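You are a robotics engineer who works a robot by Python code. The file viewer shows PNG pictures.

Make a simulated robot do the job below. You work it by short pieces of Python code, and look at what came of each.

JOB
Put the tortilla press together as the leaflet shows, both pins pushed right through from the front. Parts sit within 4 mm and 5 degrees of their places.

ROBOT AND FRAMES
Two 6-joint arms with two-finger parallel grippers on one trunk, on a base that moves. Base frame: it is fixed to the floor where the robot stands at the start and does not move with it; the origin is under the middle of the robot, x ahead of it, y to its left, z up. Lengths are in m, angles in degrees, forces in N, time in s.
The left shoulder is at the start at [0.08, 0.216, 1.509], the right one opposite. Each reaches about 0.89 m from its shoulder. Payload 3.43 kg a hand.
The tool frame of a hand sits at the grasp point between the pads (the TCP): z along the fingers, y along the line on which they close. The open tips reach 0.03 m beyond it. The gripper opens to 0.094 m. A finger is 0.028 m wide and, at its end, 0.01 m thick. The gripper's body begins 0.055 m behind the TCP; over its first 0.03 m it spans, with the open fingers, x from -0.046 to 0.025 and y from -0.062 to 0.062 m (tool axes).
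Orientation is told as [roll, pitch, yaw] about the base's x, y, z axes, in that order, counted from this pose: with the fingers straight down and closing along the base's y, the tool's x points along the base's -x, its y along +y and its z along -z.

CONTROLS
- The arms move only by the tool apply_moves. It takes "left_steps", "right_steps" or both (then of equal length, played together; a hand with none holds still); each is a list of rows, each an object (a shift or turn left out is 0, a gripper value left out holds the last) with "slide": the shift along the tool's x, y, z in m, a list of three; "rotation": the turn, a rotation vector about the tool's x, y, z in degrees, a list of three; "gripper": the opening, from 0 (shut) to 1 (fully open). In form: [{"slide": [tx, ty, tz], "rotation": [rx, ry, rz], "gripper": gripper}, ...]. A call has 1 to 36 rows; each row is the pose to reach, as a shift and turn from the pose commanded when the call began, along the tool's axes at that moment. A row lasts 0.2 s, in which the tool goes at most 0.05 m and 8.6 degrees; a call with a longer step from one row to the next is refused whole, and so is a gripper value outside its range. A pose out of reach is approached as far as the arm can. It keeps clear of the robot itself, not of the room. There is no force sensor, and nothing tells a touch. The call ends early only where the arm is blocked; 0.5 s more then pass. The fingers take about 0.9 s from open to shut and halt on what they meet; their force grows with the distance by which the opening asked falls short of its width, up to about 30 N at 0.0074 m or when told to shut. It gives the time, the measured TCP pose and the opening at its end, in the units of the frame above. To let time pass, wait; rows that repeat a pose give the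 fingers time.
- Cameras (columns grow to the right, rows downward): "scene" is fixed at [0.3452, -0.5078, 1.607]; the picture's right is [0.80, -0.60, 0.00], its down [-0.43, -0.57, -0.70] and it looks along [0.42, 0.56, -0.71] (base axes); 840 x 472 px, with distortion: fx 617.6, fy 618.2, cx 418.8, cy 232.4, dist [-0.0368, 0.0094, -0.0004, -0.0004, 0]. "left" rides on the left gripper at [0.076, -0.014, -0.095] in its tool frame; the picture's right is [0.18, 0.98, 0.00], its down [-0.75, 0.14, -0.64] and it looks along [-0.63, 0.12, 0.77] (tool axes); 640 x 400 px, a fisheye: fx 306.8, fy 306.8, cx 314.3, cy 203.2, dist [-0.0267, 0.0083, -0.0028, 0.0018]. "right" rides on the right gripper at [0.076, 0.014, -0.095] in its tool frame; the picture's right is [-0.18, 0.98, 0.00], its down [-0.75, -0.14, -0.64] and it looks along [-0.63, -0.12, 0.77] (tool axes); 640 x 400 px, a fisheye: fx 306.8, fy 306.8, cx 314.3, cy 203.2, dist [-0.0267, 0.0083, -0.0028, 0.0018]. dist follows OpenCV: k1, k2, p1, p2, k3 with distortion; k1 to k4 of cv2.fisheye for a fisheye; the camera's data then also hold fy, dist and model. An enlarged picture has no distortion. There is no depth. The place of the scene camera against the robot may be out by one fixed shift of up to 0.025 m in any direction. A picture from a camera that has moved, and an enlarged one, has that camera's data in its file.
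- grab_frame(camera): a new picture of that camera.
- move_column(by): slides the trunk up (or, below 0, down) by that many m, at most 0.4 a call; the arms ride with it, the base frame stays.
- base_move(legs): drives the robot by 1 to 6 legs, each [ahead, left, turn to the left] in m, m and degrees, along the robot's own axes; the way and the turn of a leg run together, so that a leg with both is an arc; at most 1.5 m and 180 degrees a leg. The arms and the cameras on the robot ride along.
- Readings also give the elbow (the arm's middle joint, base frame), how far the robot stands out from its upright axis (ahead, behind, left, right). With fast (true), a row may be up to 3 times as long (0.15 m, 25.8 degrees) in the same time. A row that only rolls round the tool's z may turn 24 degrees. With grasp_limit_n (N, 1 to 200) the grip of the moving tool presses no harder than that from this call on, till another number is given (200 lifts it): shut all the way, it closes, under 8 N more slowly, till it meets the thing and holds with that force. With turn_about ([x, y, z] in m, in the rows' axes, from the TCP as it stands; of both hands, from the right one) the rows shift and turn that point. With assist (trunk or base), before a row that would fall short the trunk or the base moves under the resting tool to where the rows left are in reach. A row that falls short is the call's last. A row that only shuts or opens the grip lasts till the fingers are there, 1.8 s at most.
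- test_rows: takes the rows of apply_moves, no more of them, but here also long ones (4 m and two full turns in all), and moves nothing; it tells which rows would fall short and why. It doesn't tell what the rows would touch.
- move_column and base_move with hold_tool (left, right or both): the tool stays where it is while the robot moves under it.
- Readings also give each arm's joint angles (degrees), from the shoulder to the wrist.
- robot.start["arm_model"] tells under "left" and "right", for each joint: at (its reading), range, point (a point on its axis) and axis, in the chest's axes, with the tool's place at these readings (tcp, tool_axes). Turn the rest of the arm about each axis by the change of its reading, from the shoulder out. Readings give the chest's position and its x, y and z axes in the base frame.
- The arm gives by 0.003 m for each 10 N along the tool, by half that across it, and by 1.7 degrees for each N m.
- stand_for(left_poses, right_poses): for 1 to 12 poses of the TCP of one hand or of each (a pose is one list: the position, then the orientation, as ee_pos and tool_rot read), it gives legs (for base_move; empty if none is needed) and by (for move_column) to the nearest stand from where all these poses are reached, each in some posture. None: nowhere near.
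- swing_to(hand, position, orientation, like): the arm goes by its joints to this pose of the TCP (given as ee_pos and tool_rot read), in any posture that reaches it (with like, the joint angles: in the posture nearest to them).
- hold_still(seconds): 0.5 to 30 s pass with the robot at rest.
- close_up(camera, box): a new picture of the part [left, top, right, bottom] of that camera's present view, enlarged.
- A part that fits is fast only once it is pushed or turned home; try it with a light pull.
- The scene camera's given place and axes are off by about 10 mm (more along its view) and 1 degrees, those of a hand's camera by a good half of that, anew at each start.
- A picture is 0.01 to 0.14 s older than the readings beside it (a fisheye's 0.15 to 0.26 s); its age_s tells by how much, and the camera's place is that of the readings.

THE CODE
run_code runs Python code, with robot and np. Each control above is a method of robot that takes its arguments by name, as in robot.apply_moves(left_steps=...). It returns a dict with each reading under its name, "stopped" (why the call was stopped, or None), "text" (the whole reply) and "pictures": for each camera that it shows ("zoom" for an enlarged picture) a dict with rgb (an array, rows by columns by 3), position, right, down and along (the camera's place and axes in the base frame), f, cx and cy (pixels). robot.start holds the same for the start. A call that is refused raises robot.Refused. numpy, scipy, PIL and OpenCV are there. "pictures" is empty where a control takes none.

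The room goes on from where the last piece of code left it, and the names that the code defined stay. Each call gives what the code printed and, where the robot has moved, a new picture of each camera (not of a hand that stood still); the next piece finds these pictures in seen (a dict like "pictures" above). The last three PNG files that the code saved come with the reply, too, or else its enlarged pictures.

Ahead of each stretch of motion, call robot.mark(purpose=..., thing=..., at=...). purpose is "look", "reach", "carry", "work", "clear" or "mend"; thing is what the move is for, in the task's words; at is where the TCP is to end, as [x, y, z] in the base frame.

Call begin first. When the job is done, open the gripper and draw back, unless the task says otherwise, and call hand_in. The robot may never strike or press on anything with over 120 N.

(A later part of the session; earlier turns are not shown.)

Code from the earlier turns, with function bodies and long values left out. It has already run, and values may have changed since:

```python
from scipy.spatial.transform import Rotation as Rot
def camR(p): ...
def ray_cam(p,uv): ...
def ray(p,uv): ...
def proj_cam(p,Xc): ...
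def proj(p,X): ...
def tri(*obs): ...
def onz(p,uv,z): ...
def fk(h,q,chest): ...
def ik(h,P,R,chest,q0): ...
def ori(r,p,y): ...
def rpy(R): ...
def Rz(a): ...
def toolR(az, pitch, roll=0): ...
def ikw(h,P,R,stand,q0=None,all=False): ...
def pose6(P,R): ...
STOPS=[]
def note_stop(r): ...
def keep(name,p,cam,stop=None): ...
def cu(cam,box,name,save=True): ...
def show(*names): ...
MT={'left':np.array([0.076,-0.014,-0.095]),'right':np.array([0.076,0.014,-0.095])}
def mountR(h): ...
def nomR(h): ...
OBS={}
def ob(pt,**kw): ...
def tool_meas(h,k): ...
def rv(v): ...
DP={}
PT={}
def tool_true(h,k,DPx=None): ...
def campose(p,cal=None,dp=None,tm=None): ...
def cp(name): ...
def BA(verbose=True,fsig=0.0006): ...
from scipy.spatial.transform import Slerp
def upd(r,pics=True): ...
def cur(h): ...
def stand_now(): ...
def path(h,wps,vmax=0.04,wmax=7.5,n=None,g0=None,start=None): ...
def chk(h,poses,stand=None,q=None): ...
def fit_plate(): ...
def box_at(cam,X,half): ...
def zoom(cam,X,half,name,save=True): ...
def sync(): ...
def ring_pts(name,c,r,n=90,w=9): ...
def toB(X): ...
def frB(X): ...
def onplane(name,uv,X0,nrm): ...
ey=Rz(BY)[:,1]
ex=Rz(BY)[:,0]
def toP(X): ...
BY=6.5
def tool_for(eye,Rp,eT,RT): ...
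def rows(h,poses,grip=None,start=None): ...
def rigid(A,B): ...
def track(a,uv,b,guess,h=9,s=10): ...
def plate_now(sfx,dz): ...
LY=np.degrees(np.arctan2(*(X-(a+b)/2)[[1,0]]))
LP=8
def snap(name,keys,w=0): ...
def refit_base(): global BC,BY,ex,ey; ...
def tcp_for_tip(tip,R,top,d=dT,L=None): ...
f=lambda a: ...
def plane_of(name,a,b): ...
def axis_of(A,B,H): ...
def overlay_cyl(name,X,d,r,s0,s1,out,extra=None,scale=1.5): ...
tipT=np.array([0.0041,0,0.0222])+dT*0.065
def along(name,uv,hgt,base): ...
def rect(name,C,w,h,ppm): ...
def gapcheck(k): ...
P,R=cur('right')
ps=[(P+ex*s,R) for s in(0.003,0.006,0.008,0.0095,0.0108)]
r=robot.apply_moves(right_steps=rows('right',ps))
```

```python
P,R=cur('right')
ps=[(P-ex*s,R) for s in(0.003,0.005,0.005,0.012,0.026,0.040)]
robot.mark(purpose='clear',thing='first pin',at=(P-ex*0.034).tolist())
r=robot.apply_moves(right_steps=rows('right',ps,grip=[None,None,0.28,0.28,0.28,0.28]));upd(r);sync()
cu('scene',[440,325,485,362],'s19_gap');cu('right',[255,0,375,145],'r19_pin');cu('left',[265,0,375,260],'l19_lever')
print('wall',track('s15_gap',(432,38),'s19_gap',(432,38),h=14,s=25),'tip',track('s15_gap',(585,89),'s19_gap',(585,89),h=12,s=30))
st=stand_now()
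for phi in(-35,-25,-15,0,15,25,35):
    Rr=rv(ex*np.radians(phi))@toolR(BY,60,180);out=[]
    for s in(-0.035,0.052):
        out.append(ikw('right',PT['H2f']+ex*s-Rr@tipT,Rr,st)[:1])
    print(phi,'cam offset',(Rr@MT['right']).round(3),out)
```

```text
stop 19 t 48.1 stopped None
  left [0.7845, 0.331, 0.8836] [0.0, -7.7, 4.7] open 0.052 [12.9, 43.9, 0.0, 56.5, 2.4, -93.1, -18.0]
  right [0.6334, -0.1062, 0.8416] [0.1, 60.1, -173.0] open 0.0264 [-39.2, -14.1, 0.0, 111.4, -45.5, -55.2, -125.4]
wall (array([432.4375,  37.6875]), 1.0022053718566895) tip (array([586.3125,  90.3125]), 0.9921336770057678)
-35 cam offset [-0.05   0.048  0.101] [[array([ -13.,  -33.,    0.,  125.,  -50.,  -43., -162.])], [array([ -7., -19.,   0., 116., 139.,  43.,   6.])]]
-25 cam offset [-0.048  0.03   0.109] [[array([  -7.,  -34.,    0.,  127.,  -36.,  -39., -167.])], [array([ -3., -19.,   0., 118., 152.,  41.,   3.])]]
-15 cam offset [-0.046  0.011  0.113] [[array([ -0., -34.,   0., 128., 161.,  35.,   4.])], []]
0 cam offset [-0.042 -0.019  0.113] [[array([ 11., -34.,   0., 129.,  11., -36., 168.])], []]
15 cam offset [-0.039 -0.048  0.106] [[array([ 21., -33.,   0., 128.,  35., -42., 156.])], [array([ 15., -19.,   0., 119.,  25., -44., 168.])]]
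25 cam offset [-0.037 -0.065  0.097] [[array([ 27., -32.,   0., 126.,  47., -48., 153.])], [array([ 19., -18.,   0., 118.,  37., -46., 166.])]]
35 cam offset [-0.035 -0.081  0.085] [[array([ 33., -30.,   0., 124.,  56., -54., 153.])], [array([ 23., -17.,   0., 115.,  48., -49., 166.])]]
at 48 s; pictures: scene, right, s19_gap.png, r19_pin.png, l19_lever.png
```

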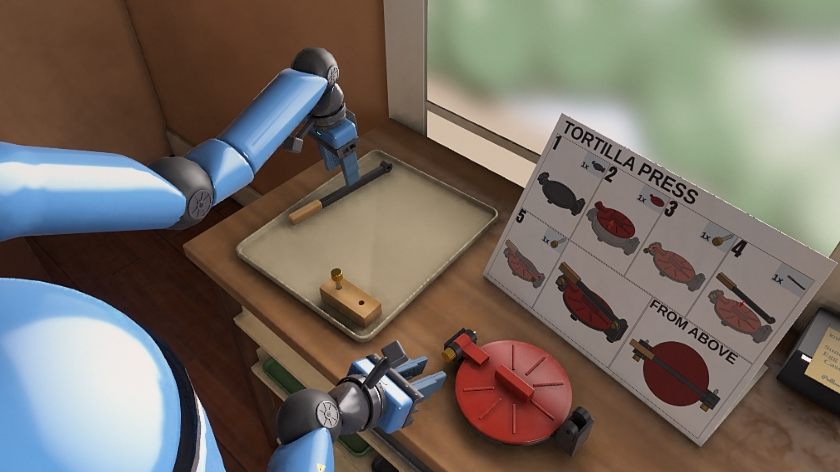

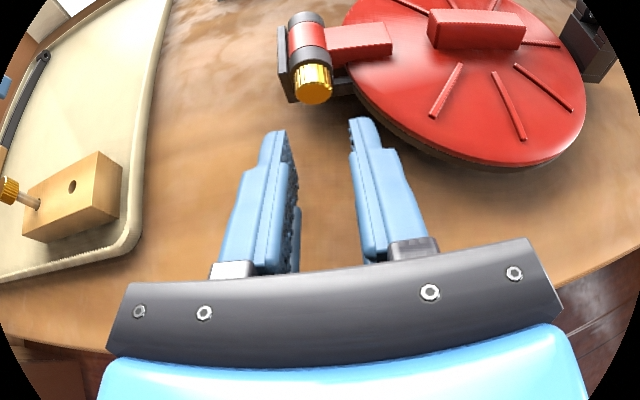

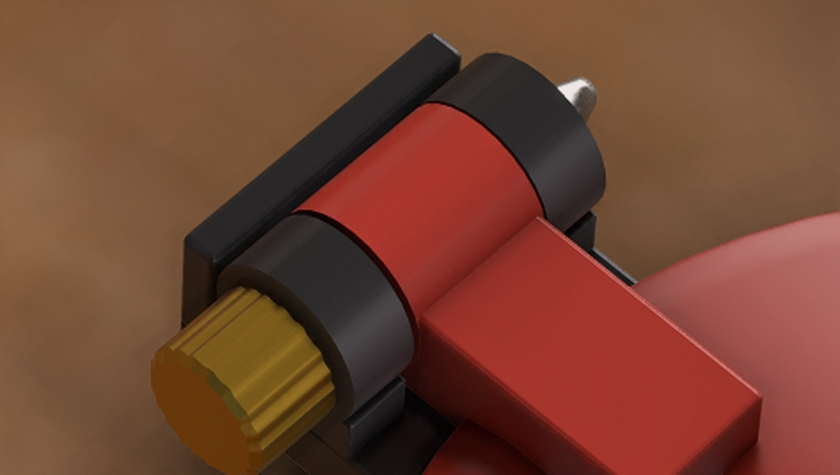

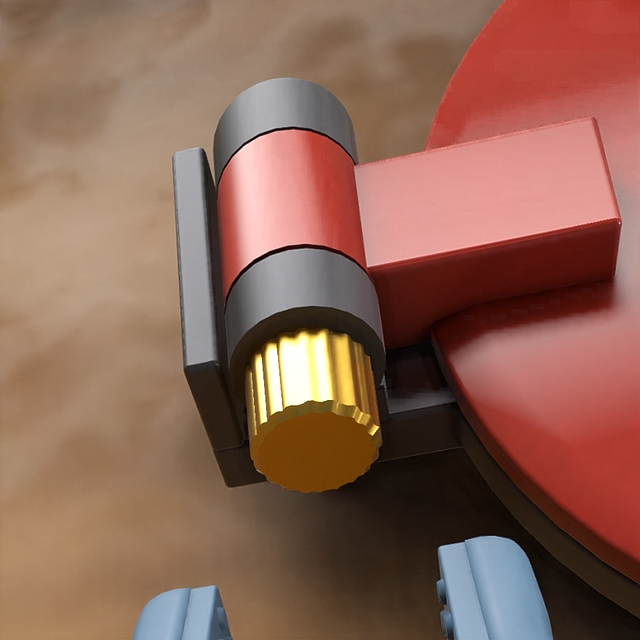

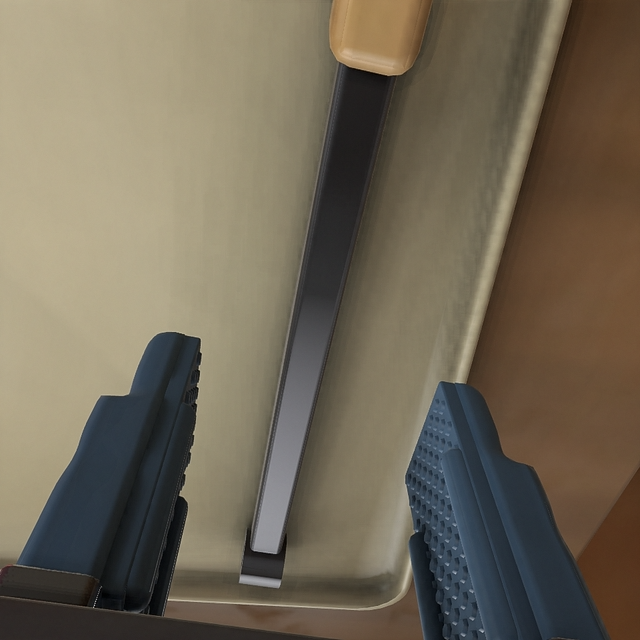

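```python
q0=np.array(STOPS[-1]['right_joint angles'])
for al in(30,38):
  s_,c_=np.sin(np.radians(al)),np.cos(np.radians(al));d_=np.array([s_,0,c_]);t_=np.array([c_,0,-s_])
  tp=(0.014*s_+0.03*c_-0.0115+0.065)*d_+(0.014*c_-0.03*s_-0.004)*t_
  for phi in(-30,-40,-50,-60):
    Rr=rv(ex*np.radians(phi))@toolR(BY,90-al,180);out=[]
    for s in(-0.035,0.056):
        q,e=ikw('right',PT['H2f']+ex*s-Rr@tp,Rr,st,q0=q0);out.append((q.round(0),round(e,1)))
    ps=path('right',[(PT['H2f']-ex*0.035-Rr@tp,Rr),(PT['H2f']+ex*0.056-Rr@tp,Rr)],n=20)
    print(al,phi,(Rr@MT['right']).round(3),out,robot.test_rows(right_steps=rows('right',ps))['text'][:120])
```

```text
30 -30 [-0.049  0.039  0.105] [(array([ -10.,  -33.,    0.,  126.,  -44.,  -41., -164.]), np.float64(0.0)), (array([  -6.,  -18.,    0.,  116.,  -37.,  -42., -172.]), np.float64(4.2))] right hand would fall short: row 19, 20 (row 19: joint 6 at its end (1 is at the shoulder); short by 0.01 m and 1.0 degr
30 -40 [-0.051  0.057  0.096] [(array([ -16.,  -32.,    0.,  124.,  -56.,  -45., -160.]), np.float64(0.0)), (array([  -9.,  -18.,    0.,  114.,  -47.,  -43., -172.]), np.float64(1.0))] every row is in reach
30 -50 [-0.053  0.072  0.084] [(array([ -20.,  -31.,    0.,  121.,  -66.,  -50., -159.]), np.float64(0.0)), (array([ -12.,  -17.,    0.,  112.,  -58.,  -45., -171.]), np.float64(0.0))] every row is in reach
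30 -60 [-0.054  0.085  0.069] [(array([ -24.,  -30.,    0.,  117.,  -74.,  -54., -160.]), np.float64(0.0)), (array([ -14.,  -17.,    0.,  109.,  -68.,  -47., -170.]), np.float64(0.0))] every row is in reach
38 -30 [-0.033  0.044  0.11 ] [(array([ -14.,  -30.,    0.,  129.,  -40.,  -55., -168.]), np.float64(0.0)), (array([  -9.,  -15.,    0.,  118.,  -38.,  -55., -172.]), np.float64(8.3))] right hand would fall short: row 18, 19, 20 (row 18: joint 6 at its end (1 is at the shoulder); short by 0.022 m and 0.0
38 -40 [-0.035  0.062  0.1  ] [(array([ -20.,  -29.,    0.,  126.,  -51.,  -59., -165.]), np.float64(0.0)), (array([ -13.,  -15.,    0.,  115.,  -47.,  -57., -172.]), np.float64(5.2))] right hand would fall short: row 19, 20 (row 19: joint 6 at its end (1 is at the shoulder); short by 0.01 m and 1.0 degr
38 -50 [-0.037  0.078  0.087] [(array([ -24.,  -28.,    0.,  122.,  -61.,  -64., -164.]), np.float64(0.0)), (array([ -16.,  -14.,    0.,  112.,  -57.,  -58., -172.]), np.float64(3.0))] every row is in reach
38 -60 [-0.039  0.092  0.071] [(array([ -28.,  -26.,    0.,  118.,  -70.,  -67., -165.]), np.float64(0.0)), (array([ -18.,  -13.,    0.,  108.,  -66.,  -59., -172.]), np.float64(1.4))] every row is in reach
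at 48 s; pictures: scene
```

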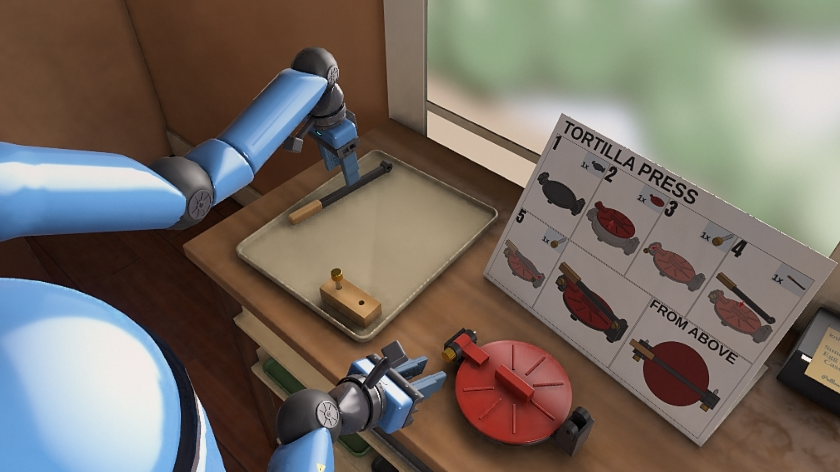

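```python
for al in(12,18):
  s_,c_=np.sin(np.radians(al)),np.cos(np.radians(al));d_=np.array([s_,0,c_]);t_=np.array([c_,0,-s_])
  tp=(0.014*s_+0.03*c_-0.0115+0.065)*d_+(0.014*c_-0.03*s_-0.008)*t_
  for phi in(-30,-45,-60):
    Rr=rv(ex*np.radians(phi))@toolR(BY,90-al,180);out=[]
    for s in(-0.035,0.056):
        q,e=ikw('right',PT['H2f']+ex*s-Rr@tp,Rr,st,q0=q0);out.append((q.round(0),round(e,1)))
    ps=path('right',[(PT['H2f']-ex*0.035-Rr@tp,Rr),(PT['H2f']+ex*0.056-Rr@tp,Rr)],n=20)
    print(al,phi,(Rr@MT['right']).round(3),out,robot.test_rows(right_steps=rows('right',ps))['text'][:120])
  for az in(30,45,60): print('  pick',az,ikw('right',PT['pinA']+[0,0,0.055],toolR(az,al),st)[:1])
```

```text
12 -30 [-0.081  0.026  0.088] [(array([   2.,  -36.,    0.,  117.,  -81.,   -7., -129.]), np.float64(0.0)), (array([   3.,  -22.,    0.,  109.,  -41.,  -10., -168.]), np.float64(0.0))] every row is in reach
12 -45 [-0.083  0.047  0.076] [(array([  -2.,  -36.,    0.,  115.,  -96.,  -14., -127.]), np.float64(0.0)), (array([   0.,  -22.,    0.,  108.,  -68.,  -13., -156.]), np.float64(0.0))] every row is in reach
12 -60 [-0.085  0.065  0.059] [(array([  -5.,  -35.,    0.,  113., -105.,  -20., -132.]), np.float64(0.0)), (array([  -1.,  -21.,    0.,  106.,  -87.,  -15., -152.]), np.float64(0.0))] every row is in reach
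  pick 30 [array([ -43.,   33.,    0.,   84.,   -5., -106.,   21.])]
  pick 45 [array([ -42.,   32.,    0.,   85.,   -1., -105.,    6.])]
  pick 60 [array([ -40.,   32.,    0.,   85.,    2., -105.,   -9.])]
18 -30 [-0.071  0.031  0.095] [(array([  -3.,  -36.,    0.,  121.,  -56.,  -19., -153.]), np.float64(0.0)), (array([  -0.,  -21.,    0.,  113.,  -38.,  -21., -172.]), np.float64(0.1))] every row is in reach
18 -45 [-0.074  0.054  0.082] [(array([  -9.,  -35.,    0.,  118.,  -75.,  -26., -147.]), np.float64(0.0)), (array([  -4.,  -21.,    0.,  110.,  -59.,  -24., -166.]), np.float64(0.0))] every row is in reach
18 -60 [-0.076  0.073  0.063] [(array([ -14.,  -34.,    0.,  115.,  -87.,  -32., -149.]), np.float64(0.0)), (array([  -7.,  -20.,    0.,  107.,  -76.,  -26., -163.]), np.float64(0.0))] every row is in reach
  pick 30 [array([ -44.,   29.,    0.,   89.,   -7., -101.,   21.])]
  pick 45 [array([ -42.,   29.,    0.,   90.,   -2., -101.,    6.])]
  pick 60 [array([ -40.,   29.,    0.,   90.,    3., -101.,   -9.])]
at 48 s; pictures: scene
```

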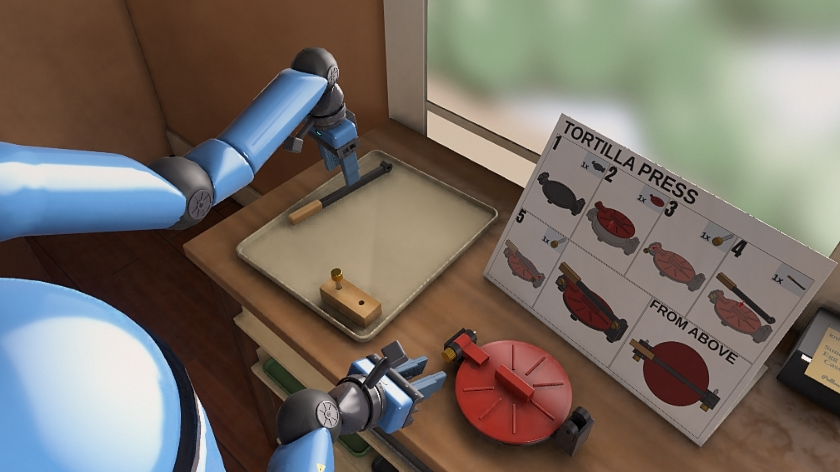

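```python
AL=18.;sa,ca=np.sin(np.radians(AL)),np.cos(np.radians(AL));dT=np.array([sa,0,ca]);tT=np.array([ca,0,-sa])
s_c=0.014*sa+0.03*ca;t_c=0.014*ca-0.03*sa
topT=(s_c+0.0013-0.0138)*dT+(t_c-0.007)*tT;print(topT)
Rpk=toolR(45,AL);Ppk=PT['pinA']-Rpk@topT;pre=Ppk-Rpk[:,2]*0.03
P,R=cur('right');sl=Slerp([0,1],Rot.from_matrix([R,Rpk]));f=lambda a:sl(a).as_matrix()
pR=path('right',[((0.615,-0.085,0.888),f(0.18)),((0.618,0.03,0.932),f(0.72)),(pre+[0,-0.008,0.008],f(0.96)),(pre,Rpk)],n=24,vmax=0.025);chk('right',pR)
for Pi,Ri in pR[::3]: print(Pi.round(3),'tips',(Pi+Ri[:,2]*0.03).round(3),'cam',(Pi+Ri@np.array([0.085,0.014,-0.10])).round(3))
# lever in the left camera
zb=PT['Lt'][2];print(PT['Lt'],PT['Leye'])
a=onz(cp('l19_lever'),(365,72),zb);b=onz(cp('l19_lever'),(265,553),zb);LY2=np.degrees(np.arctan2(*(b-a)[[1,0]]));print(a,b,LY2,'earlier',LY)
PL,RLn=cur('left');print(PL,rpy(RLn))
ul=(b-a)/np.linalg.norm(b-a);eyeL=b+ul*0.009;eyeL[2]=PT['Leye'][2];print('eye centre',eyeL)
RL=toolR(LY2,LP);Ltip=eyeL-ul*0.100;Ltip[2]=zb-0.0125+0.014*np.sin(np.radians(LP));Lgr=Ltip-RL[:,2]*0.03;print(Ltip,Lgr,RLn.T@(Lgr-PL))
```

```text
[0.0035 0.     0.0203]
right 24 rows; ik err 0.0 min [ -47.  -14.    0.   92.  -45. -111. -123.] max [-40.  27.   0. 117.  -2. -58.   6.] end [ -42.   27.    0.   92.   -2. -101.    6.]
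[ 0.631 -0.105  0.848] tips [ 0.656 -0.103  0.832] cam [ 0.589 -0.126  0.971]
[ 0.616 -0.09   0.882] tips [ 0.641 -0.091  0.864] cam [ 0.579 -0.125  1.003]
[ 0.615 -0.069  0.901] tips [ 0.637 -0.072  0.88 ] cam [ 0.579 -0.119  1.017]
[ 0.616 -0.042  0.915] tips [ 0.635 -0.046  0.893] cam [ 0.575 -0.106  1.024]
[ 0.616 -0.012  0.926] tips [ 0.632 -0.016  0.901] cam [ 0.568 -0.085  1.025]
[0.618 0.02  0.932] tips [0.63  0.018 0.904] cam [ 0.559 -0.058  1.02 ]
[0.622 0.055 0.931] tips [0.631 0.056 0.903] cam [ 0.55  -0.023  1.01 ]
[0.628 0.092 0.928] tips [0.635 0.097 0.899] cam [0.544 0.019 0.999]
[0.8826 0.3388 0.8199] [0.8929 0.3318 0.8148]
[0.7295 0.3243 0.8199] [0.8847 0.3389 0.8199] 5.363615317162234 earlier 5.039095730370766
[0.7846 0.3305 0.8834] [-0.0312 -7.7673  4.779 ]
eye centre [0.8937 0.3397 0.8148]
[0.7941 0.3304 0.8093] [0.79   0.33   0.8391] [ 0.0007 -0.0009  0.0447]
at 48 s; pictures: none, as the robot has not moved
```

```python
pL=[cur('left')]*17+path('left',[(Lgr,RL)],n=7)
gL=[None]*17+[0.3]*7;gR=list(np.linspace(0.32,0.42,4))+[0.42]*20
t=robot.test_rows(left_steps=rows('left',pL,gL),right_steps=rows('right',pR,gR))['text'];print(t)
if t.startswith('every'):
    robot.mark(purpose='reach',thing='lever (left hand) and second pin (right hand)',at=Lgr.tolist())
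    r=robot.apply_moves(left_steps=rows('left',pL,gL),right_steps=rows('right',pR,gR));upd(r);sync()
    cu('right',[150,0,400,190],'r20_pin');cu('left',[240,0,400,270],'l20_lever');cu('scene',[300,130,420,215],'s20_lever')
```

```text
every row is in reach
stop 20 t 53.3 stopped None
  left [0.7898, 0.33, 0.8377] [0.0, -8.5, 5.2] open 0.028 [12.7, 44.6, 0.0, 47.1, 2.5, -83.8, -17.6]
  right [0.6292, 0.1026, 0.9184] [0.2, -17.8, 44.7] open 0.0394 [-42.1, 26.7, 0.0, 92.1, -2.2, -101.1, 6.7]
at 53 s; pictures: scene, right, left, r20_pin.png, l20_lever.png, s20_lever.png
```

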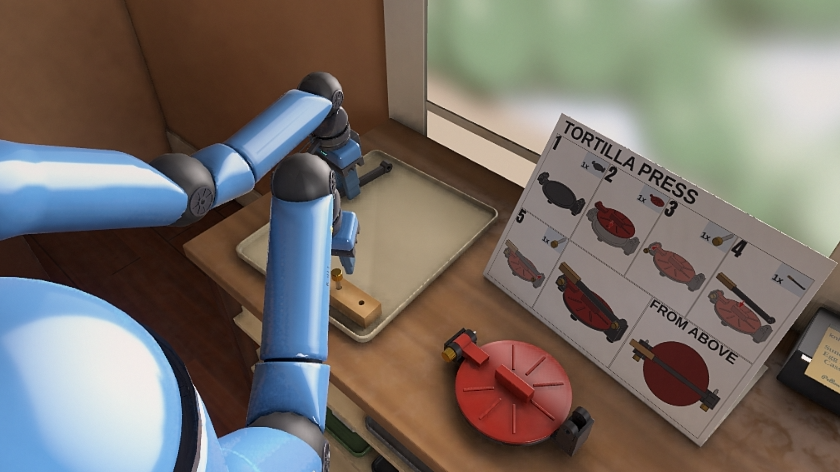

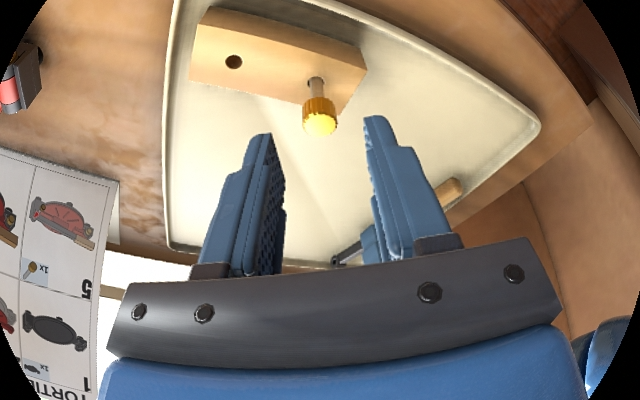

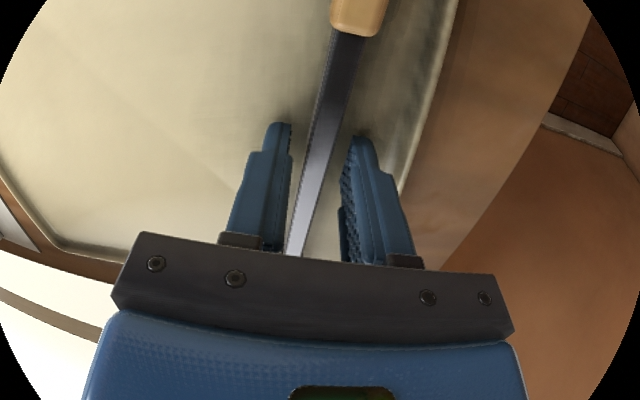

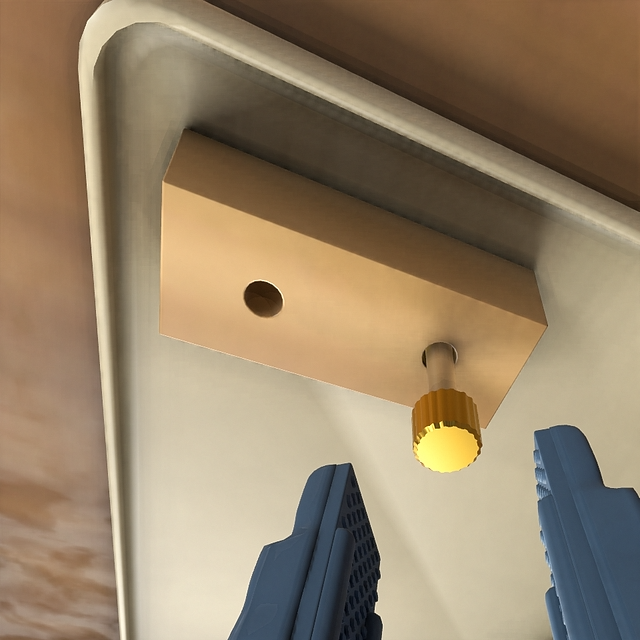

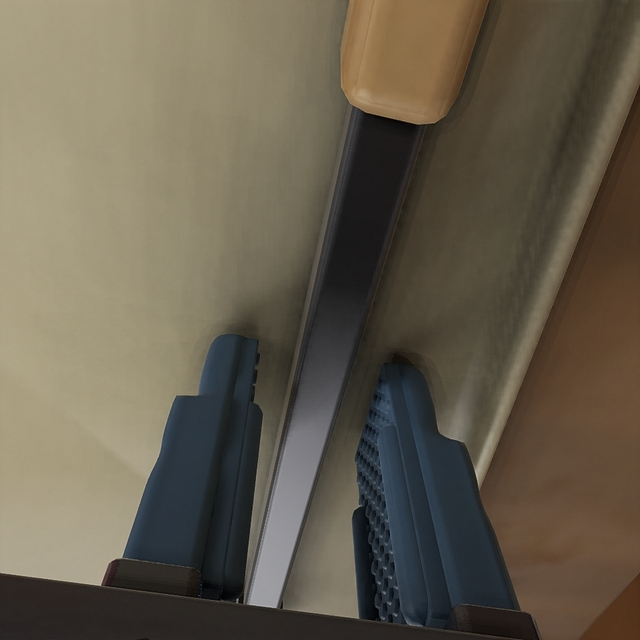

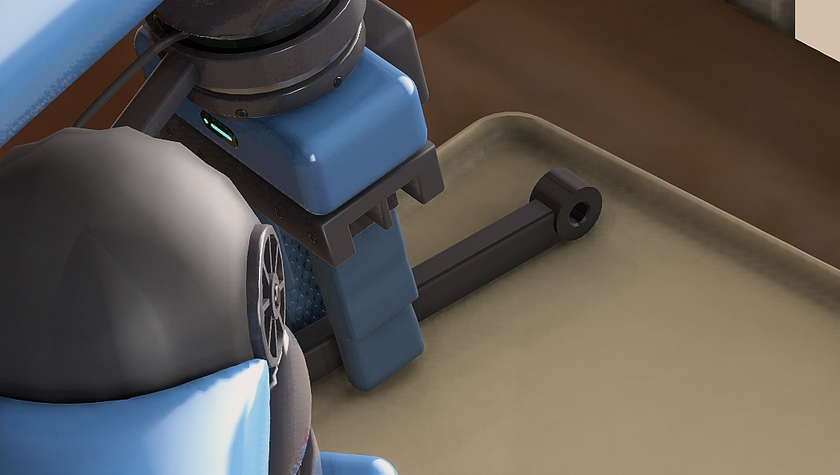

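```python
OBS['pinB'].pop('r11_pin')
ob('pinA',r20_pin=(447,449));ob('hA',r20_pin=(439,355));ob('hB',r20_pin=(264,299));ob('C1',r20_pin=(548,325));ob('C2',r20_pin=(163,181));ob('C3',r20_pin=(160,333));ob('C2b',r20_pin=(187,128));ob('C1b',r20_pin=(534,269))
BA(False);refit_base()
P,R=cur('right');print('pin top in tool',R.T@(PT['pinA']-P),'want',topT+[0,0,0.03],DP[('right',20)][:3],R@dT)
PL,RLn=cur('left');zb=PT['Lt'][2]
for uv in[(387,118),(264,600)]: print('bar top in left tool',RLn.T@(onz(cp('l20_lever'),uv,zb)-PL))
print('near finger lower corners by scene',[onplane('s20_lever',uv,PL-RLn[:,1]*0.0235,RLn[:,1]) for uv in[(359,392),(424,352)]])
print('bar side by scene',[onplane('s20_lever',uv,PT['Lt']-RLn[:,1]*0.006,RLn[:,1]) for uv in[(450,275),(450,304)]])
```

```text
6.568303005897377 [ 0.7331 -0.1958  0.8237]
pin top in tool [0.0036 0.0004 0.0495] want [0.0035 0.     0.0503] [ 0.0005  0.0005 -0.0002] [-0.0036 -0.0013 -1.    ]
bar top in left tool [ 0.0632 -0.0006  0.0085]
bar top in left tool [-0.0747 -0.0007  0.029 ]
near finger lower corners by scene [array([0.7799, 0.3053, 0.8084]), array([0.8089, 0.308 , 0.8094])]
bar side by scene [array([0.8343, 0.3283, 0.8181]), array([0.8333, 0.3282, 0.8053])]
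at 53 s; pictures: none, as the robot has not moved
```

```python
Rpk=toolR(44.8,AL);Ppk=PT['pinA']-Rpk@topT
pR=path('right',[(Ppk-Rpk[:,2]*0.015,Rpk),(Ppk,Rpk)],n=6);pR+=[pR[-1]]
Pn=PL+[0,0,0.001]-RLn[:,1]*0.0005;pL=[(Pn,RLn)]*7
robot.mark(purpose='reach',thing='lever (left hand) and second pin (right hand)',at=Ppk.tolist())
r=robot.apply_moves(left_steps=rows('left',pL,[0.3]+[0.0]*6),right_steps=rows('right',pR,[0.3]*7));upd(r);sync()
cu('right',[250,50,390,210],'r21_pin');cu('right',[150,0,400,190],'r21_blk');cu('left',[240,0,400,270],'l21_lever',False);cu('scene',[300,130,420,215],'s21_lever')
```

```text
stop 21 t 54.8 stopped None
  left [0.7901, 0.3302, 0.8412] [0.0, -8.3, 5.7] open 0.0117 [12.6, 44.6, 0.0, 47.5, 2.4, -84.1, -17.0]
  right [0.6342, 0.1116, 0.8897] [-0.3, -18.4, 45.3] open 0.0288 [-42.2, 26.2, 0.0, 87.2, -2.5, -95.3, 6.4]
at 55 s; pictures: scene, right, left, r21_pin.png, r21_blk.png, s21_lever.png
```

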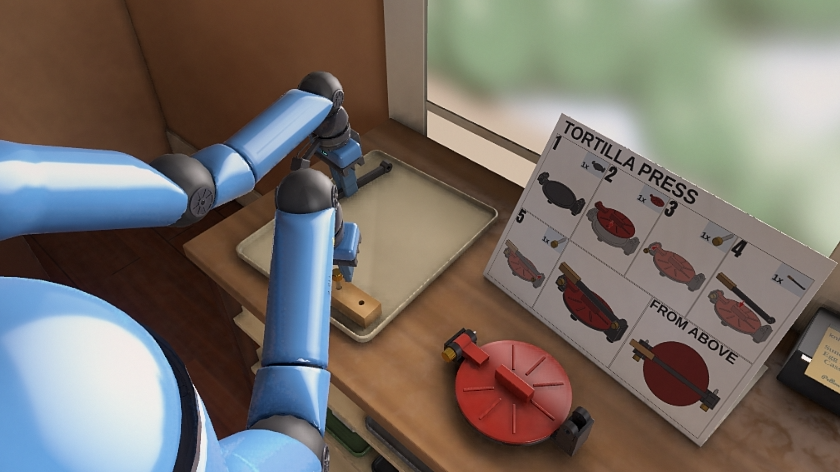

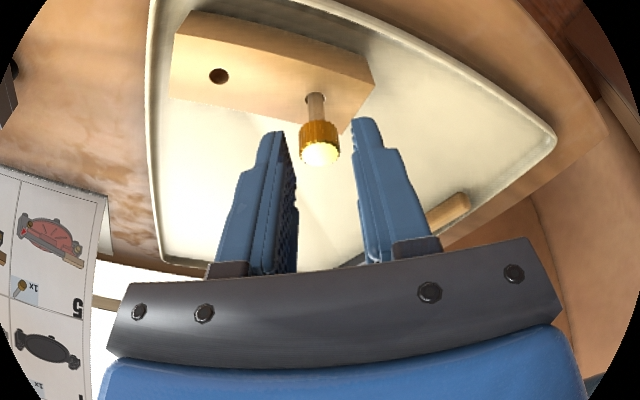

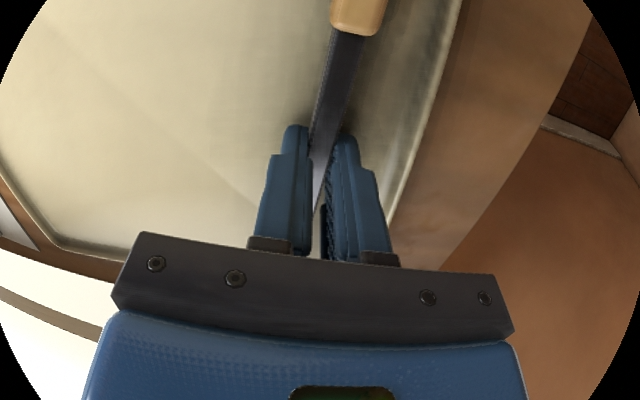

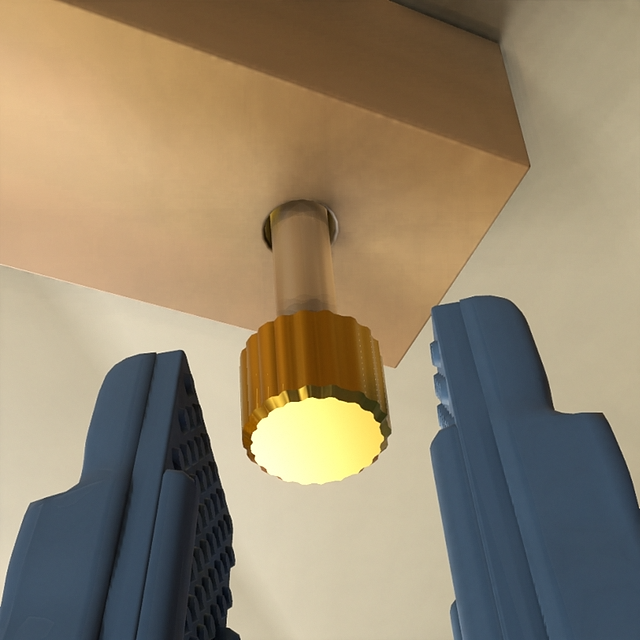

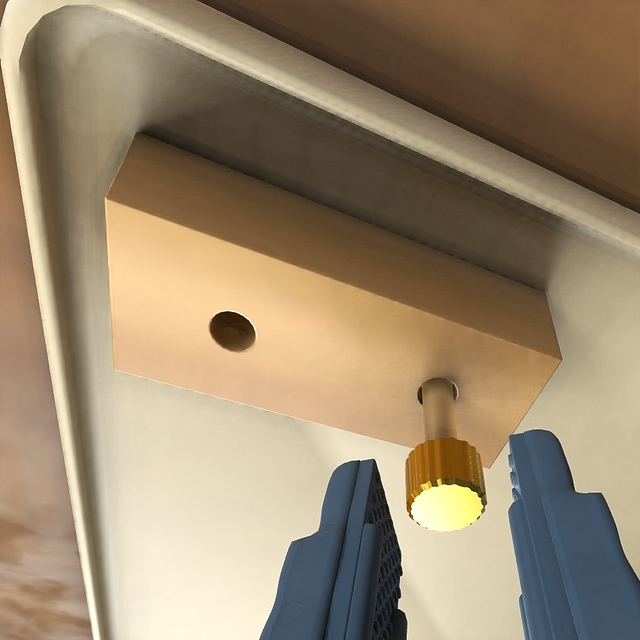

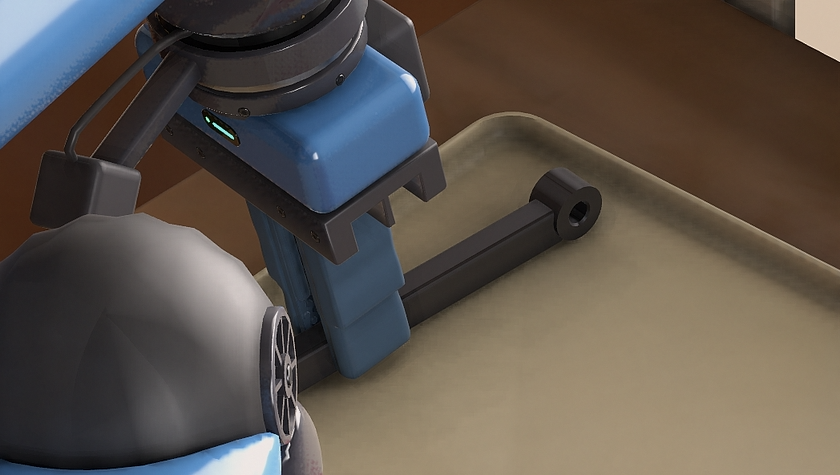

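```python
ob('pinA',r21_pin=(317,441));ob('hA',r21_pin=(301,227));ob('C1',r21_pin=(530,166));ob('C4',r21_pin=(394,367));ob('C2',r21_blk=(106,198));ob('C3',r21_blk=(114,370));ob('hB',r21_blk=(232,331))
BA(False);refit_base()
P,R=cur('right');tA=R.T@(PT['pinA']-P);print('pin top in tool',tA,'want',topT,'margin',tA@dT+0.014-s_c,R@dT)
err=tA-topT
assert abs(err[1])<0.0012 and abs(err@dT)<0.0012 and abs(err@tT)<0.003
robot.mark(purpose='reach',thing='second pin',at=P.tolist())
r=robot.apply_moves(right_steps=[{'gripper':0.0}]);upd(r);sync();cu('right',[250,50,390,210],'r22_pin')
DP[('right',22)]=np.r_[P-tool_meas('right',22)[0],0,0,0]
P,R=cur('right')
PHI=-45;Rin=rv(ex*np.radians(PHI))@toolR(BY,90-AL,180)
tipT=tA*[1,0,1]+dT*0.066
Ppre=PT['H2f']-ex*0.022-Rin@tipT;print(Ppre)
sl=Slerp([0,1],Rot.from_matrix([R,Rin]));f=lambda a:sl(a).as_matrix();print('turn',np.degrees(Rot.from_matrix(Rin@R.T).magnitude()))
wps=[(P+[0,0,0.02],R),(P+[0,0,0.046],R),((0.622,0.03,0.942),f(0.22)),((0.603,-0.20,0.915),f(0.75)),(Ppre+[-0.003,0.012,0.008],f(0.98)),(Ppre,Rin)]
pR=path('right',wps,n=30,vmax=0.022);Q=chk('right',pR)
for (Pi,Ri),q in list(zip(pR,Q))[::2]: print(Pi.round(3),'tip',(Pi+Ri@tipT).round(3),'cam',(Pi+Ri@np.array([0.085,0.014,-0.10])).round(3),'low',min((Pi+Ri@np.array([x,y,z]))[2] for x in(-.025,.025) for y in(-.062,.062) for z in(-.055,-.085)).round(3),q.round(0))
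print(robot.test_rows(right_steps=rows('right',pR))['text'])
```

```text
6.5644432308112926 [ 0.7331 -0.1958  0.8237]
pin top in tool [ 0.0035 -0.0006  0.0206] want [0.0035 0.     0.0203] margin 0.0017626981894840674 [ 0.0081  0.0005 -1.    ]
stop 22 t 55.6 stopped None
  left [0.7902, 0.33, 0.8412] [0.0, -8.3, 5.7] open 0.0117 [12.6, 44.5, 0.0, 47.5, 2.4, -84.0, -17.0]
  right [0.6342, 0.1114, 0.8899] [-0.3, -18.2, 45.3] open 0.0165 [-42.2, 26.2, 0.0, 87.3, -2.5, -95.4, 6.3]
[ 0.618  -0.3075  0.8638]
turn 175.5470178864539
right 30 rows; ik err 21.73 min [ -42.  -35.    0.   88.  -55. -102.    6.] max [  3.  29.   0. 131.   7. -14. 172.] end [  3. -34.   0. 120. -36. -14. 172.]
[0.634 0.11  0.899] tip [0.637 0.112 0.812] cam [0.545 0.041 0.967] low 0.943 [-42.  27.   0.  88.  -2. -97.   6.]
[0.634 0.11  0.936] tip [0.637 0.112 0.849] cam [0.545 0.041 1.004] low 0.98 [ -42.   29.    0.   92.   -3. -102.    6.]
[0.631 0.096 0.94 ] tip [0.635 0.111 0.855] cam [0.532 0.031 0.998] low 0.972 [-40.  24.   0. 100.   1. -98.  16.]
[0.626 0.062 0.942] tip [0.632 0.09  0.86 ] cam [0.518 0.005 0.991] low 0.96 [-37.  16.   0. 110.   3. -93.  25.]
[0.622 0.027 0.942] tip [0.633 0.067 0.866] cam [ 0.505 -0.018  0.984] low 0.947 [-34.   7.   0. 118.   6. -86.  33.]
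[ 0.618 -0.004  0.941] tip [0.636 0.046 0.873] cam [ 0.495 -0.036  0.978] low 0.933 [-31.  -0.   0. 124.   7. -77.  42.]
[ 0.614 -0.037  0.939] tip [0.641 0.02  0.879] cam [ 0.488 -0.054  0.973] low 0.919 [-28.  -8.   0. 128.   7. -66.  51.]
[ 0.611 -0.072  0.936] tip [ 0.646 -0.01   0.886] cam [ 0.483 -0.073  0.969] low 0.906 [-25. -16.   0. 130.   6. -55.  61.]
[ 0.607 -0.106  0.931] tip [ 0.653 -0.044  0.891] cam [ 0.481 -0.092  0.967] low 0.894 [-23. -22.   0. 131.   4. -43.  72.]
[ 0.605 -0.141  0.926] tip [ 0.66  -0.081  0.896] cam [ 0.483 -0.112  0.967] low 0.885 [-21. -28.   0. 130.  -1. -32.  87.]
[ 0.603 -0.175  0.92 ] tip [ 0.668 -0.121  0.899] cam [ 0.488 -0.134  0.968] low 0.874 [-19. -32.   0. 129. -13. -24. 108.]
[ 0.603 -0.208  0.913] tip [ 0.676 -0.163  0.9  ] cam [ 0.495 -0.157  0.97 ] low 0.861 [-17. -34.   0. 127. -33. -20. 139.]
[ 0.606 -0.24   0.901] tip [ 0.685 -0.206  0.894] cam [ 0.508 -0.182  0.968] low 0.847 [-15. -35.   0. 125. -55. -20. 171.]
[ 0.611 -0.272  0.885] tip [ 0.695 -0.251  0.881] cam [ 0.524 -0.211  0.963] low 0.832 [ -6. -35.   0. 123. -46. -17. 172.]
[ 0.616 -0.301  0.868] tip [ 0.702 -0.291  0.866] cam [ 0.538 -0.24   0.956] low 0.819 [  1. -34.   0. 121. -38. -15. 172.]
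right hand would fall short: row 26, 27, 28, 29, 30 (row 26: joint 6 at its end (1 is at the shoulder); short by 0.008 m and 4.0 degrees; another posture of the arm reaches the last pose; with assist the robot looks for a place from which the rows are in reach)
at 56 s; pictures: scene, right, r22_pin.png
```

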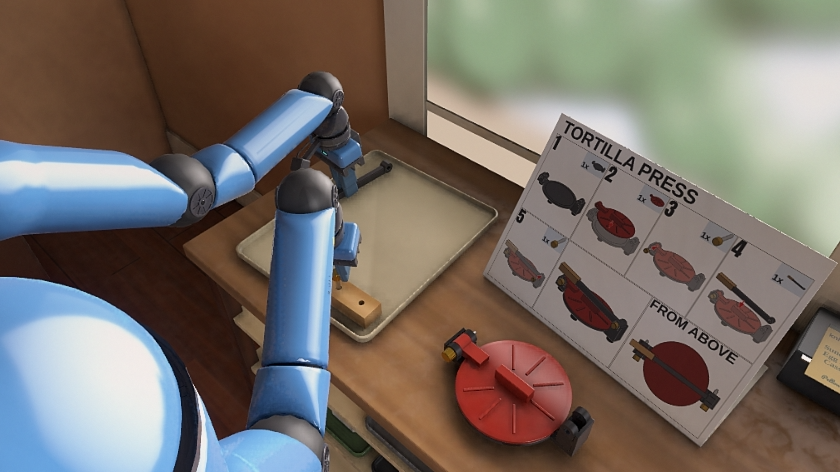

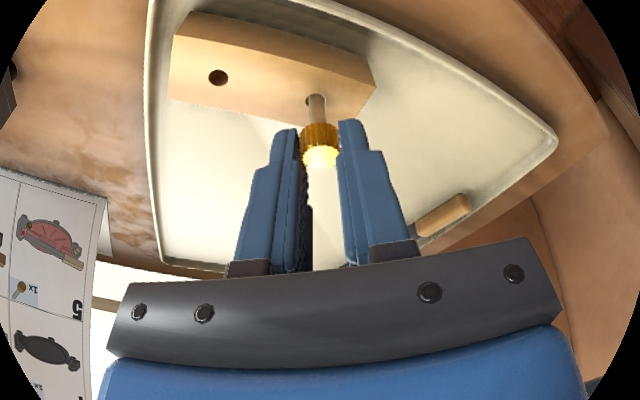

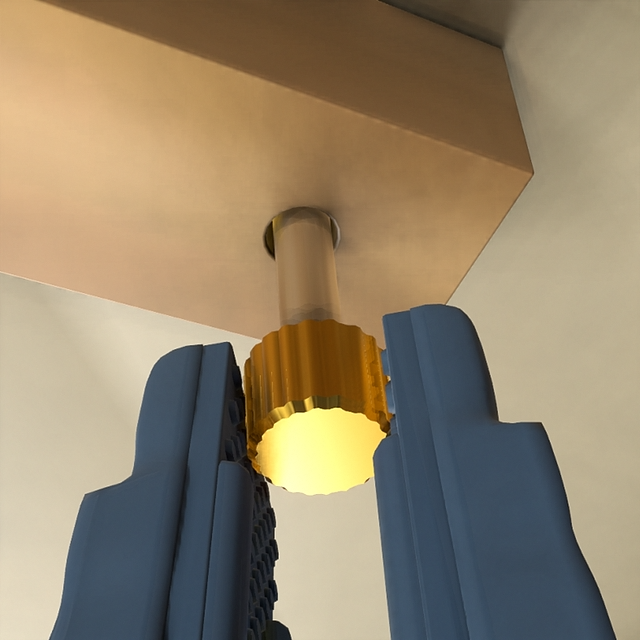

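```python
v=Rot.from_matrix(Rin@R.T).as_rotvec();a=np.linalg.norm(v);v2=v*(a-2*np.pi)/a;f=lambda s:rv(v2*s)@R
wps=[(P+[0,0,0.02],R),(P+[0,0,0.046],R),((0.626,0.03,0.942),f(0.25)),((0.61,-0.18,0.92),f(0.75)),(Ppre+[-0.003,0.012,0.008],f(0.98)),(Ppre,Rin)]
pR=path('right',wps,n=32,vmax=0.02);Q=chk('right',pR)
for (Pi,Ri),q in list(zip(pR,Q))[::2]: print(Pi.round(3),'tip',(Pi+Ri@tipT).round(3),'cam',(Pi+Ri@np.array([0.085,0.014,-0.10])).round(3),'low',min((Pi+Ri@np.array([x,y,z]))[2] for x in(-.025,.025) for y in(-.062,.062) for z in(-.055,-.085)).round(3),q.round(0))
t=robot.test_rows(right_steps=rows('right',pR))['text'];print(t)
```

```text
right 32 rows; ik err 27.59 min [ -47.  -33.    0.   88.  -72. -115. -150.] max [ -8.  31.   0. 121.  -2. -25.   6.] end [  -8.  -33.    0.  117.  -72.  -25. -150.]
[0.634 0.11  0.898] tip [0.637 0.112 0.811] cam [0.545 0.041 0.966] low 0.942 [-42.  27.   0.  88.  -2. -97.   6.]
[0.634 0.11  0.934] tip [0.637 0.112 0.847] cam [0.545 0.041 1.002] low 0.978 [ -42.   29.    0.   91.   -3. -102.    6.]
[0.633 0.102 0.939] tip [0.637 0.092 0.853] cam [0.553 0.031 1.017] low 0.981 [ -43.   31.    0.   89.   -6. -108.   -4.]
[0.63  0.076 0.941] tip [0.638 0.053 0.858] cam [0.562 0.007 1.03 ] low 0.981 [ -43.   31.    0.   90.  -11. -114.  -17.]
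[0.627 0.045 0.942] tip [0.641 0.01  0.864] cam [ 0.569 -0.019  1.041] low 0.976 [ -44.   28.    0.   92.  -19. -115.  -31.]
[0.625 0.017 0.942] tip [ 0.646 -0.028  0.871] cam [ 0.575 -0.038  1.051] low 0.968 [ -45.   25.    0.   95.  -27. -115.  -46.]
[ 0.622 -0.011  0.941] tip [ 0.652 -0.063  0.878] cam [ 0.58  -0.055  1.058] low 0.96 [ -46.   22.    0.   98.  -36. -115.  -60.]
[ 0.619 -0.042  0.939] tip [ 0.658 -0.098  0.885] cam [ 0.582 -0.072  1.062] low 0.953 [ -46.   18.    0.  101.  -44. -115.  -75.]
[ 0.616 -0.073  0.935] tip [ 0.665 -0.13   0.892] cam [ 0.581 -0.088  1.062] low 0.947 [ -47.   14.    0.  104.  -51. -115.  -89.]
[ 0.613 -0.106  0.931] tip [ 0.672 -0.16   0.898] cam [ 0.578 -0.105  1.059] low 0.941 [ -47.    8.    0.  108.  -57. -112. -102.]
[ 0.611 -0.139  0.927] tip [ 0.679 -0.187  0.903] cam [ 0.574 -0.122  1.052] low 0.931 [ -47.    1.    0.  113.  -61. -105. -113.]
[ 0.61  -0.171  0.921] tip [ 0.686 -0.211  0.906] cam [ 0.568 -0.141  1.043] low 0.912 [ -46.   -7.    0.  117.  -64.  -96. -122.]
[ 0.61  -0.205  0.914] tip [ 0.691 -0.233  0.904] cam [ 0.561 -0.163  1.029] low 0.892 [ -43.  -15.    0.  120.  -66.  -85. -129.]
[ 0.611 -0.239  0.901] tip [ 0.696 -0.256  0.895] cam [ 0.554 -0.188  1.008] low 0.868 [ -37.  -23.    0.  121.  -68.  -70. -135.]
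[ 0.613 -0.273  0.884] tip [ 0.7   -0.278  0.881] cam [ 0.547 -0.216  0.982] low 0.842 [ -26.  -30.    0.  120.  -70.  -51. -141.]
[ 0.616 -0.302  0.868] tip [ 0.703 -0.296  0.866] cam [ 0.541 -0.241  0.958] low 0.82 [ -11.  -33.    0.  118.  -72.  -30. -148.]
right hand would fall short: row 8, 9, 10, 11, 12, 13, 14, 15, 16, 17, 18, 19, 20, 21, 22, 23, 24, 25, 26, 27, 28, 29 (row 8: joint 5 at its end (1 is at the shoulder); short by 0.009 m and 4.0 degrees; another posture of the arm reaches the last pose; with assist the robot looks for a place from which the rows are in reach)
at 56 s; pictures: scene
```

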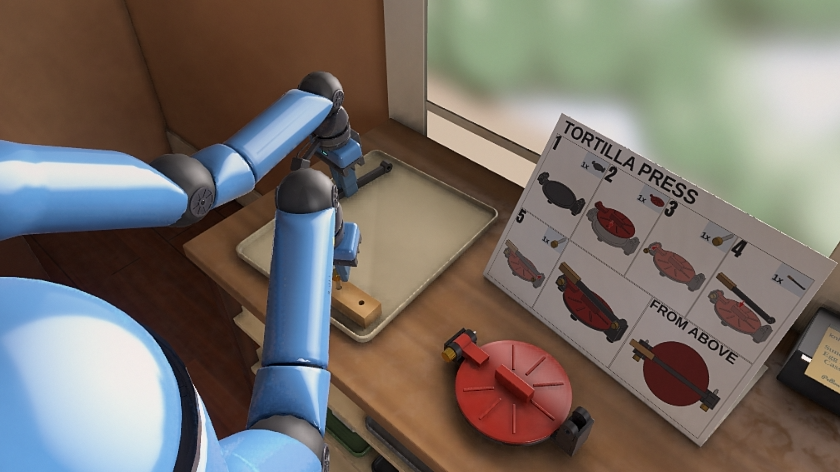

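```python
st=stand_now()
def fkw(h,q):
    x,y,hd,cz=st;p,r_,pts=fk(h,q,np.array([0,0,cz]));return Rz(hd)@p+[x,y,0],Rz(hd)@r_,pts@Rz(hd).T+[x,y,0]
qa,_=ikw('right',P+[0,0,0.046],R,st,q0=STOPS[-1]['right_joint angles']);qb,_=ikw('right',Ppre,Rin,st,q0=Q[-1])
mid=[]
for s in(0.15,0.3,0.45,0.6,0.75,0.9):
    p_,r_,_=fkw('right',qa+(qb-qa)*s);print(s,p_.round(3),(p_+r_@tipT).round(3))
    xy=(P+(Ppre-P)*s)[:2]+[-0.012*np.sin(np.pi*s),0];z=np.interp(s,[0,0.15,0.45,0.75,1],[0.936,0.941,0.93,0.897,Ppre[2]])
    mid.append((np.r_[xy,z],r_))
wps=[(P+[0,0,0.02],R),(P+[0,0,0.046],R)]+mid+[(Ppre,Rin)]
pR=path('right',wps,n=32,vmax=0.02);Q=chk('right',pR)
for (Pi,Ri),q in list(zip(pR,Q))[::2]: print(Pi.round(3),'tip',(Pi+Ri@tipT).round(3),'cam',(Pi+Ri@np.array([0.085,0.014,-0.10])).round(3),'low',min((Pi+Ri@np.array([x,y,z]))[2] for x in(-.025,.025) for y in(-.062,.062) for z in(-.055,-.085)).round(3),q.round(0))
t=robot.test_rows(right_steps=rows('right',pR))['text'];print(t)
```

```text
0.15 [0.684 0.035 0.891] [0.711 0.026 0.809]
0.3 [ 0.715 -0.049  0.862] [ 0.764 -0.07   0.794]
0.45 [ 0.725 -0.131  0.848] [ 0.791 -0.161  0.8  ]
0.6 [ 0.715 -0.203  0.847] [ 0.792 -0.233  0.821]
0.75 [ 0.688 -0.258  0.852] [ 0.772 -0.279  0.844]
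0.9 [ 0.649 -0.294  0.86 ] [ 0.736 -0.298  0.86 ]
right 32 rows; ik err 0.0 min [ -46.  -33.    0.   88.  -72. -103. -150.] max [ -8.  29.   0. 123.  -2. -25.   6.] end [  -8.  -33.    0.  117.  -72.  -25. -150.]
[0.634 0.11  0.898] tip [0.637 0.112 0.812] cam [0.545 0.041 0.966] low 0.942 [-42.  27.   0.  88.  -2. -97.   6.]
[0.634 0.11  0.935] tip [0.637 0.112 0.848] cam [0.545 0.041 1.003] low 0.979 [ -42.   29.    0.   92.   -3. -102.    6.]
[0.631 0.085 0.94 ] tip [0.646 0.08  0.855] cam [0.541 0.01  1.002] low 0.972 [ -43.   25.    0.   98.  -10. -103.   -4.]
[0.625 0.04  0.941] tip [0.654 0.03  0.86 ] cam [ 0.537 -0.04   0.997] low 0.96 [ -44.   18.    0.  108.  -18. -102.  -17.]
[0.621 0.005 0.938] tip [ 0.663 -0.013  0.864] cam [ 0.536 -0.077  0.996] low 0.946 [ -45.   12.    0.  113.  -25. -100.  -29.]
[ 0.618 -0.028  0.934] tip [ 0.67  -0.051  0.869] cam [ 0.538 -0.111  0.997] low 0.935 [-46.   7.   0. 117. -32. -97. -41.]
[ 0.616 -0.059  0.932] tip [ 0.677 -0.087  0.877] cam [ 0.539 -0.139  1.003] low 0.924 [-46.   2.   0. 120. -39. -94. -53.]
[ 0.614 -0.089  0.928] tip [ 0.682 -0.12   0.884] cam [ 0.541 -0.163  1.009] low 0.911 [-46.  -3.   0. 122. -44. -90. -63.]
[ 0.613 -0.118  0.92 ] tip [ 0.687 -0.149  0.886] cam [ 0.543 -0.181  1.012] low 0.898 [-46.  -8.   0. 122. -49. -85. -74.]
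[ 0.613 -0.146  0.912] tip [ 0.691 -0.176  0.888] cam [ 0.544 -0.196  1.013] low 0.889 [-44. -13.   0. 123. -54. -80. -83.]
[ 0.613 -0.174  0.905] tip [ 0.694 -0.2    0.889] cam [ 0.546 -0.206  1.014] low 0.886 [-42. -17.   0. 123. -57. -74. -94.]
[ 0.613 -0.201  0.898] tip [ 0.697 -0.221  0.889] cam [ 0.546 -0.215  1.01 ] low 0.886 [ -39.  -21.    0.  122.  -61.  -67. -103.]
[ 0.614 -0.227  0.89 ] tip [ 0.7   -0.242  0.886] cam [ 0.547 -0.221  1.003] low 0.879 [ -34.  -25.    0.  121.  -64.  -60. -114.]
[ 0.615 -0.253  0.881] tip [ 0.702 -0.261  0.88 ] cam [ 0.546 -0.228  0.99 ] low 0.855 [ -28.  -29.    0.  120.  -68.  -51. -124.]
[ 0.617 -0.279  0.873] tip [ 0.703 -0.279  0.872] cam [ 0.544 -0.236  0.974] low 0.834 [ -20.  -31.    0.  119.  -71.  -40. -135.]
[ 0.618 -0.302  0.865] tip [ 0.704 -0.296  0.864] cam [ 0.542 -0.244  0.957] low 0.818 [ -10.  -33.    0.  118.  -72.  -28. -147.]
every row is in reach
at 56 s; pictures: scene
```

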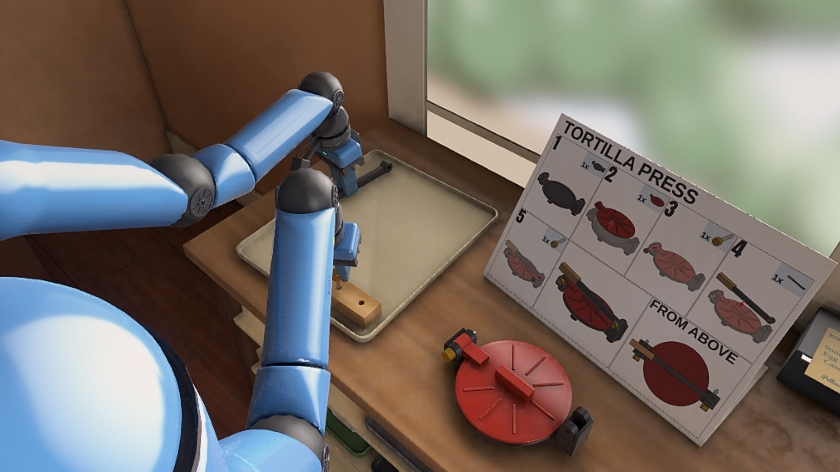

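```python
PL,RLn=cur('left')
eyeW=PT['Leye']+RLn[:,1]*0.008;eT=RLn.T@(eyeW-PL);print('eye in tool',eT);eT[1]=0
RlT=RLn.T@Rz(rpy(RLn)[2])           # lever frame (x toward the eye, level) in the tool
eye2=PT['H2f']+ex*0.0186
Pf2,Rf2=tool_for(eye2,Rz(BY-90),eT,RlT);print(Pf2,rpy(Rf2))
hov=Pf2+[0,0,0.028]+ey*0.001
az0=rpy(RLn)[2];g=lambda a:Rz((BY-90-az0)*a)@RLn
wps=[(PL+[0,0,0.03],RLn),((0.775,0.26,0.912),g(0.2)),((0.752,0.0,0.925),g(0.75)),((0.734,-0.15,0.922),g(0.99)),(hov,Rf2)]
pL=path('left',wps,n=22,vmax=0.03);QL=chk('left',pL)
pL=[(PL,RLn)]*14+pL;pR2=pR+[pR[-1]]*4
def seg_d(a0,a1,b0,b1):
    s=np.linspace(0,1,12)[:,None];return np.linalg.norm((a0+(a1-a0)*s)[:,None]-(b0+(b1-b0)*s)[None],axis=2).min()
QL2=[np.array(STOPS[-1]['left_joint angles'])]*14+list(QL);QR2=list(Q)+[Q[-1]]*4
for i in range(14,36,2):
    pl_,rl_,jl=fkw('left',QL2[i]);pr_,rr_,jr=fkw('right',QR2[i])
    A_=[(jl[1],jl[3]),(jl[3],jl[5]),(jl[5],pl_)];B_=[(jr[1],jr[3]),(jr[3],jr[5]),(jr[5],pr_),(jr[6],pr_+rr_@np.array([0.085,0.014,-0.10]))]
    Pi,Ri=pL[i];e_=Pi+Ri@eT;h_=e_-Ri@RlT@np.array([0.232,0,0])
    print(i,'arms apart',round(min(seg_d(*a,*b) for a in A_ for b in B_),3),'eye',e_.round(3),'handle end',h_.round(3))
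t=robot.test_rows(left_steps=rows('left',pL),right_steps=rows('right',pR2))['text'];print(t)
```

```text
eye in tool [-0.0978  0.001   0.04  ]
[ 0.733  -0.1932  0.8871] [ -0.0522  -8.3392 -83.4356]
left 22 rows; ik err 0.0 min [ -36.   34.    0.   49.    2. -111.  -57.] max [ 13.  45.   0.  83.   8. -86. -17.] end [ -36.   42.    0.   66.    7. -103.  -55.]
14 arms apart 0.261 eye [0.892 0.339 0.827] handle end [0.661 0.316 0.827]
16 arms apart 0.278 eye [0.889 0.311 0.866] handle end [0.657 0.315 0.866]
18 arms apart 0.282 eye [0.874 0.232 0.887] handle end [0.648 0.285 0.887]
20 arms apart 0.287 eye [0.862 0.162 0.892] handle end [0.65  0.255 0.892]
22 arms apart 0.293 eye [0.849 0.091 0.896] handle end [0.656 0.22  0.896]
24 arms apart 0.3 eye [0.833 0.019 0.898] handle end [0.667 0.182 0.898]
26 arms apart 0.308 eye [ 0.814 -0.05   0.899] handle end [0.68  0.14  0.899]
28 arms apart 0.287 eye [ 0.794 -0.114  0.9  ] handle end [0.693 0.095 0.9  ]
30 arms apart 0.262 eye [ 0.773 -0.174  0.899] handle end [0.702 0.047 0.899]
32 arms apart 0.219 eye [ 0.753 -0.233  0.897] handle end [ 0.712 -0.004  0.897]
34 arms apart 0.179 eye [ 0.745 -0.283  0.892] handle end [ 0.718 -0.053  0.892]
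every row is in reach
at 56 s; pictures: scene
```

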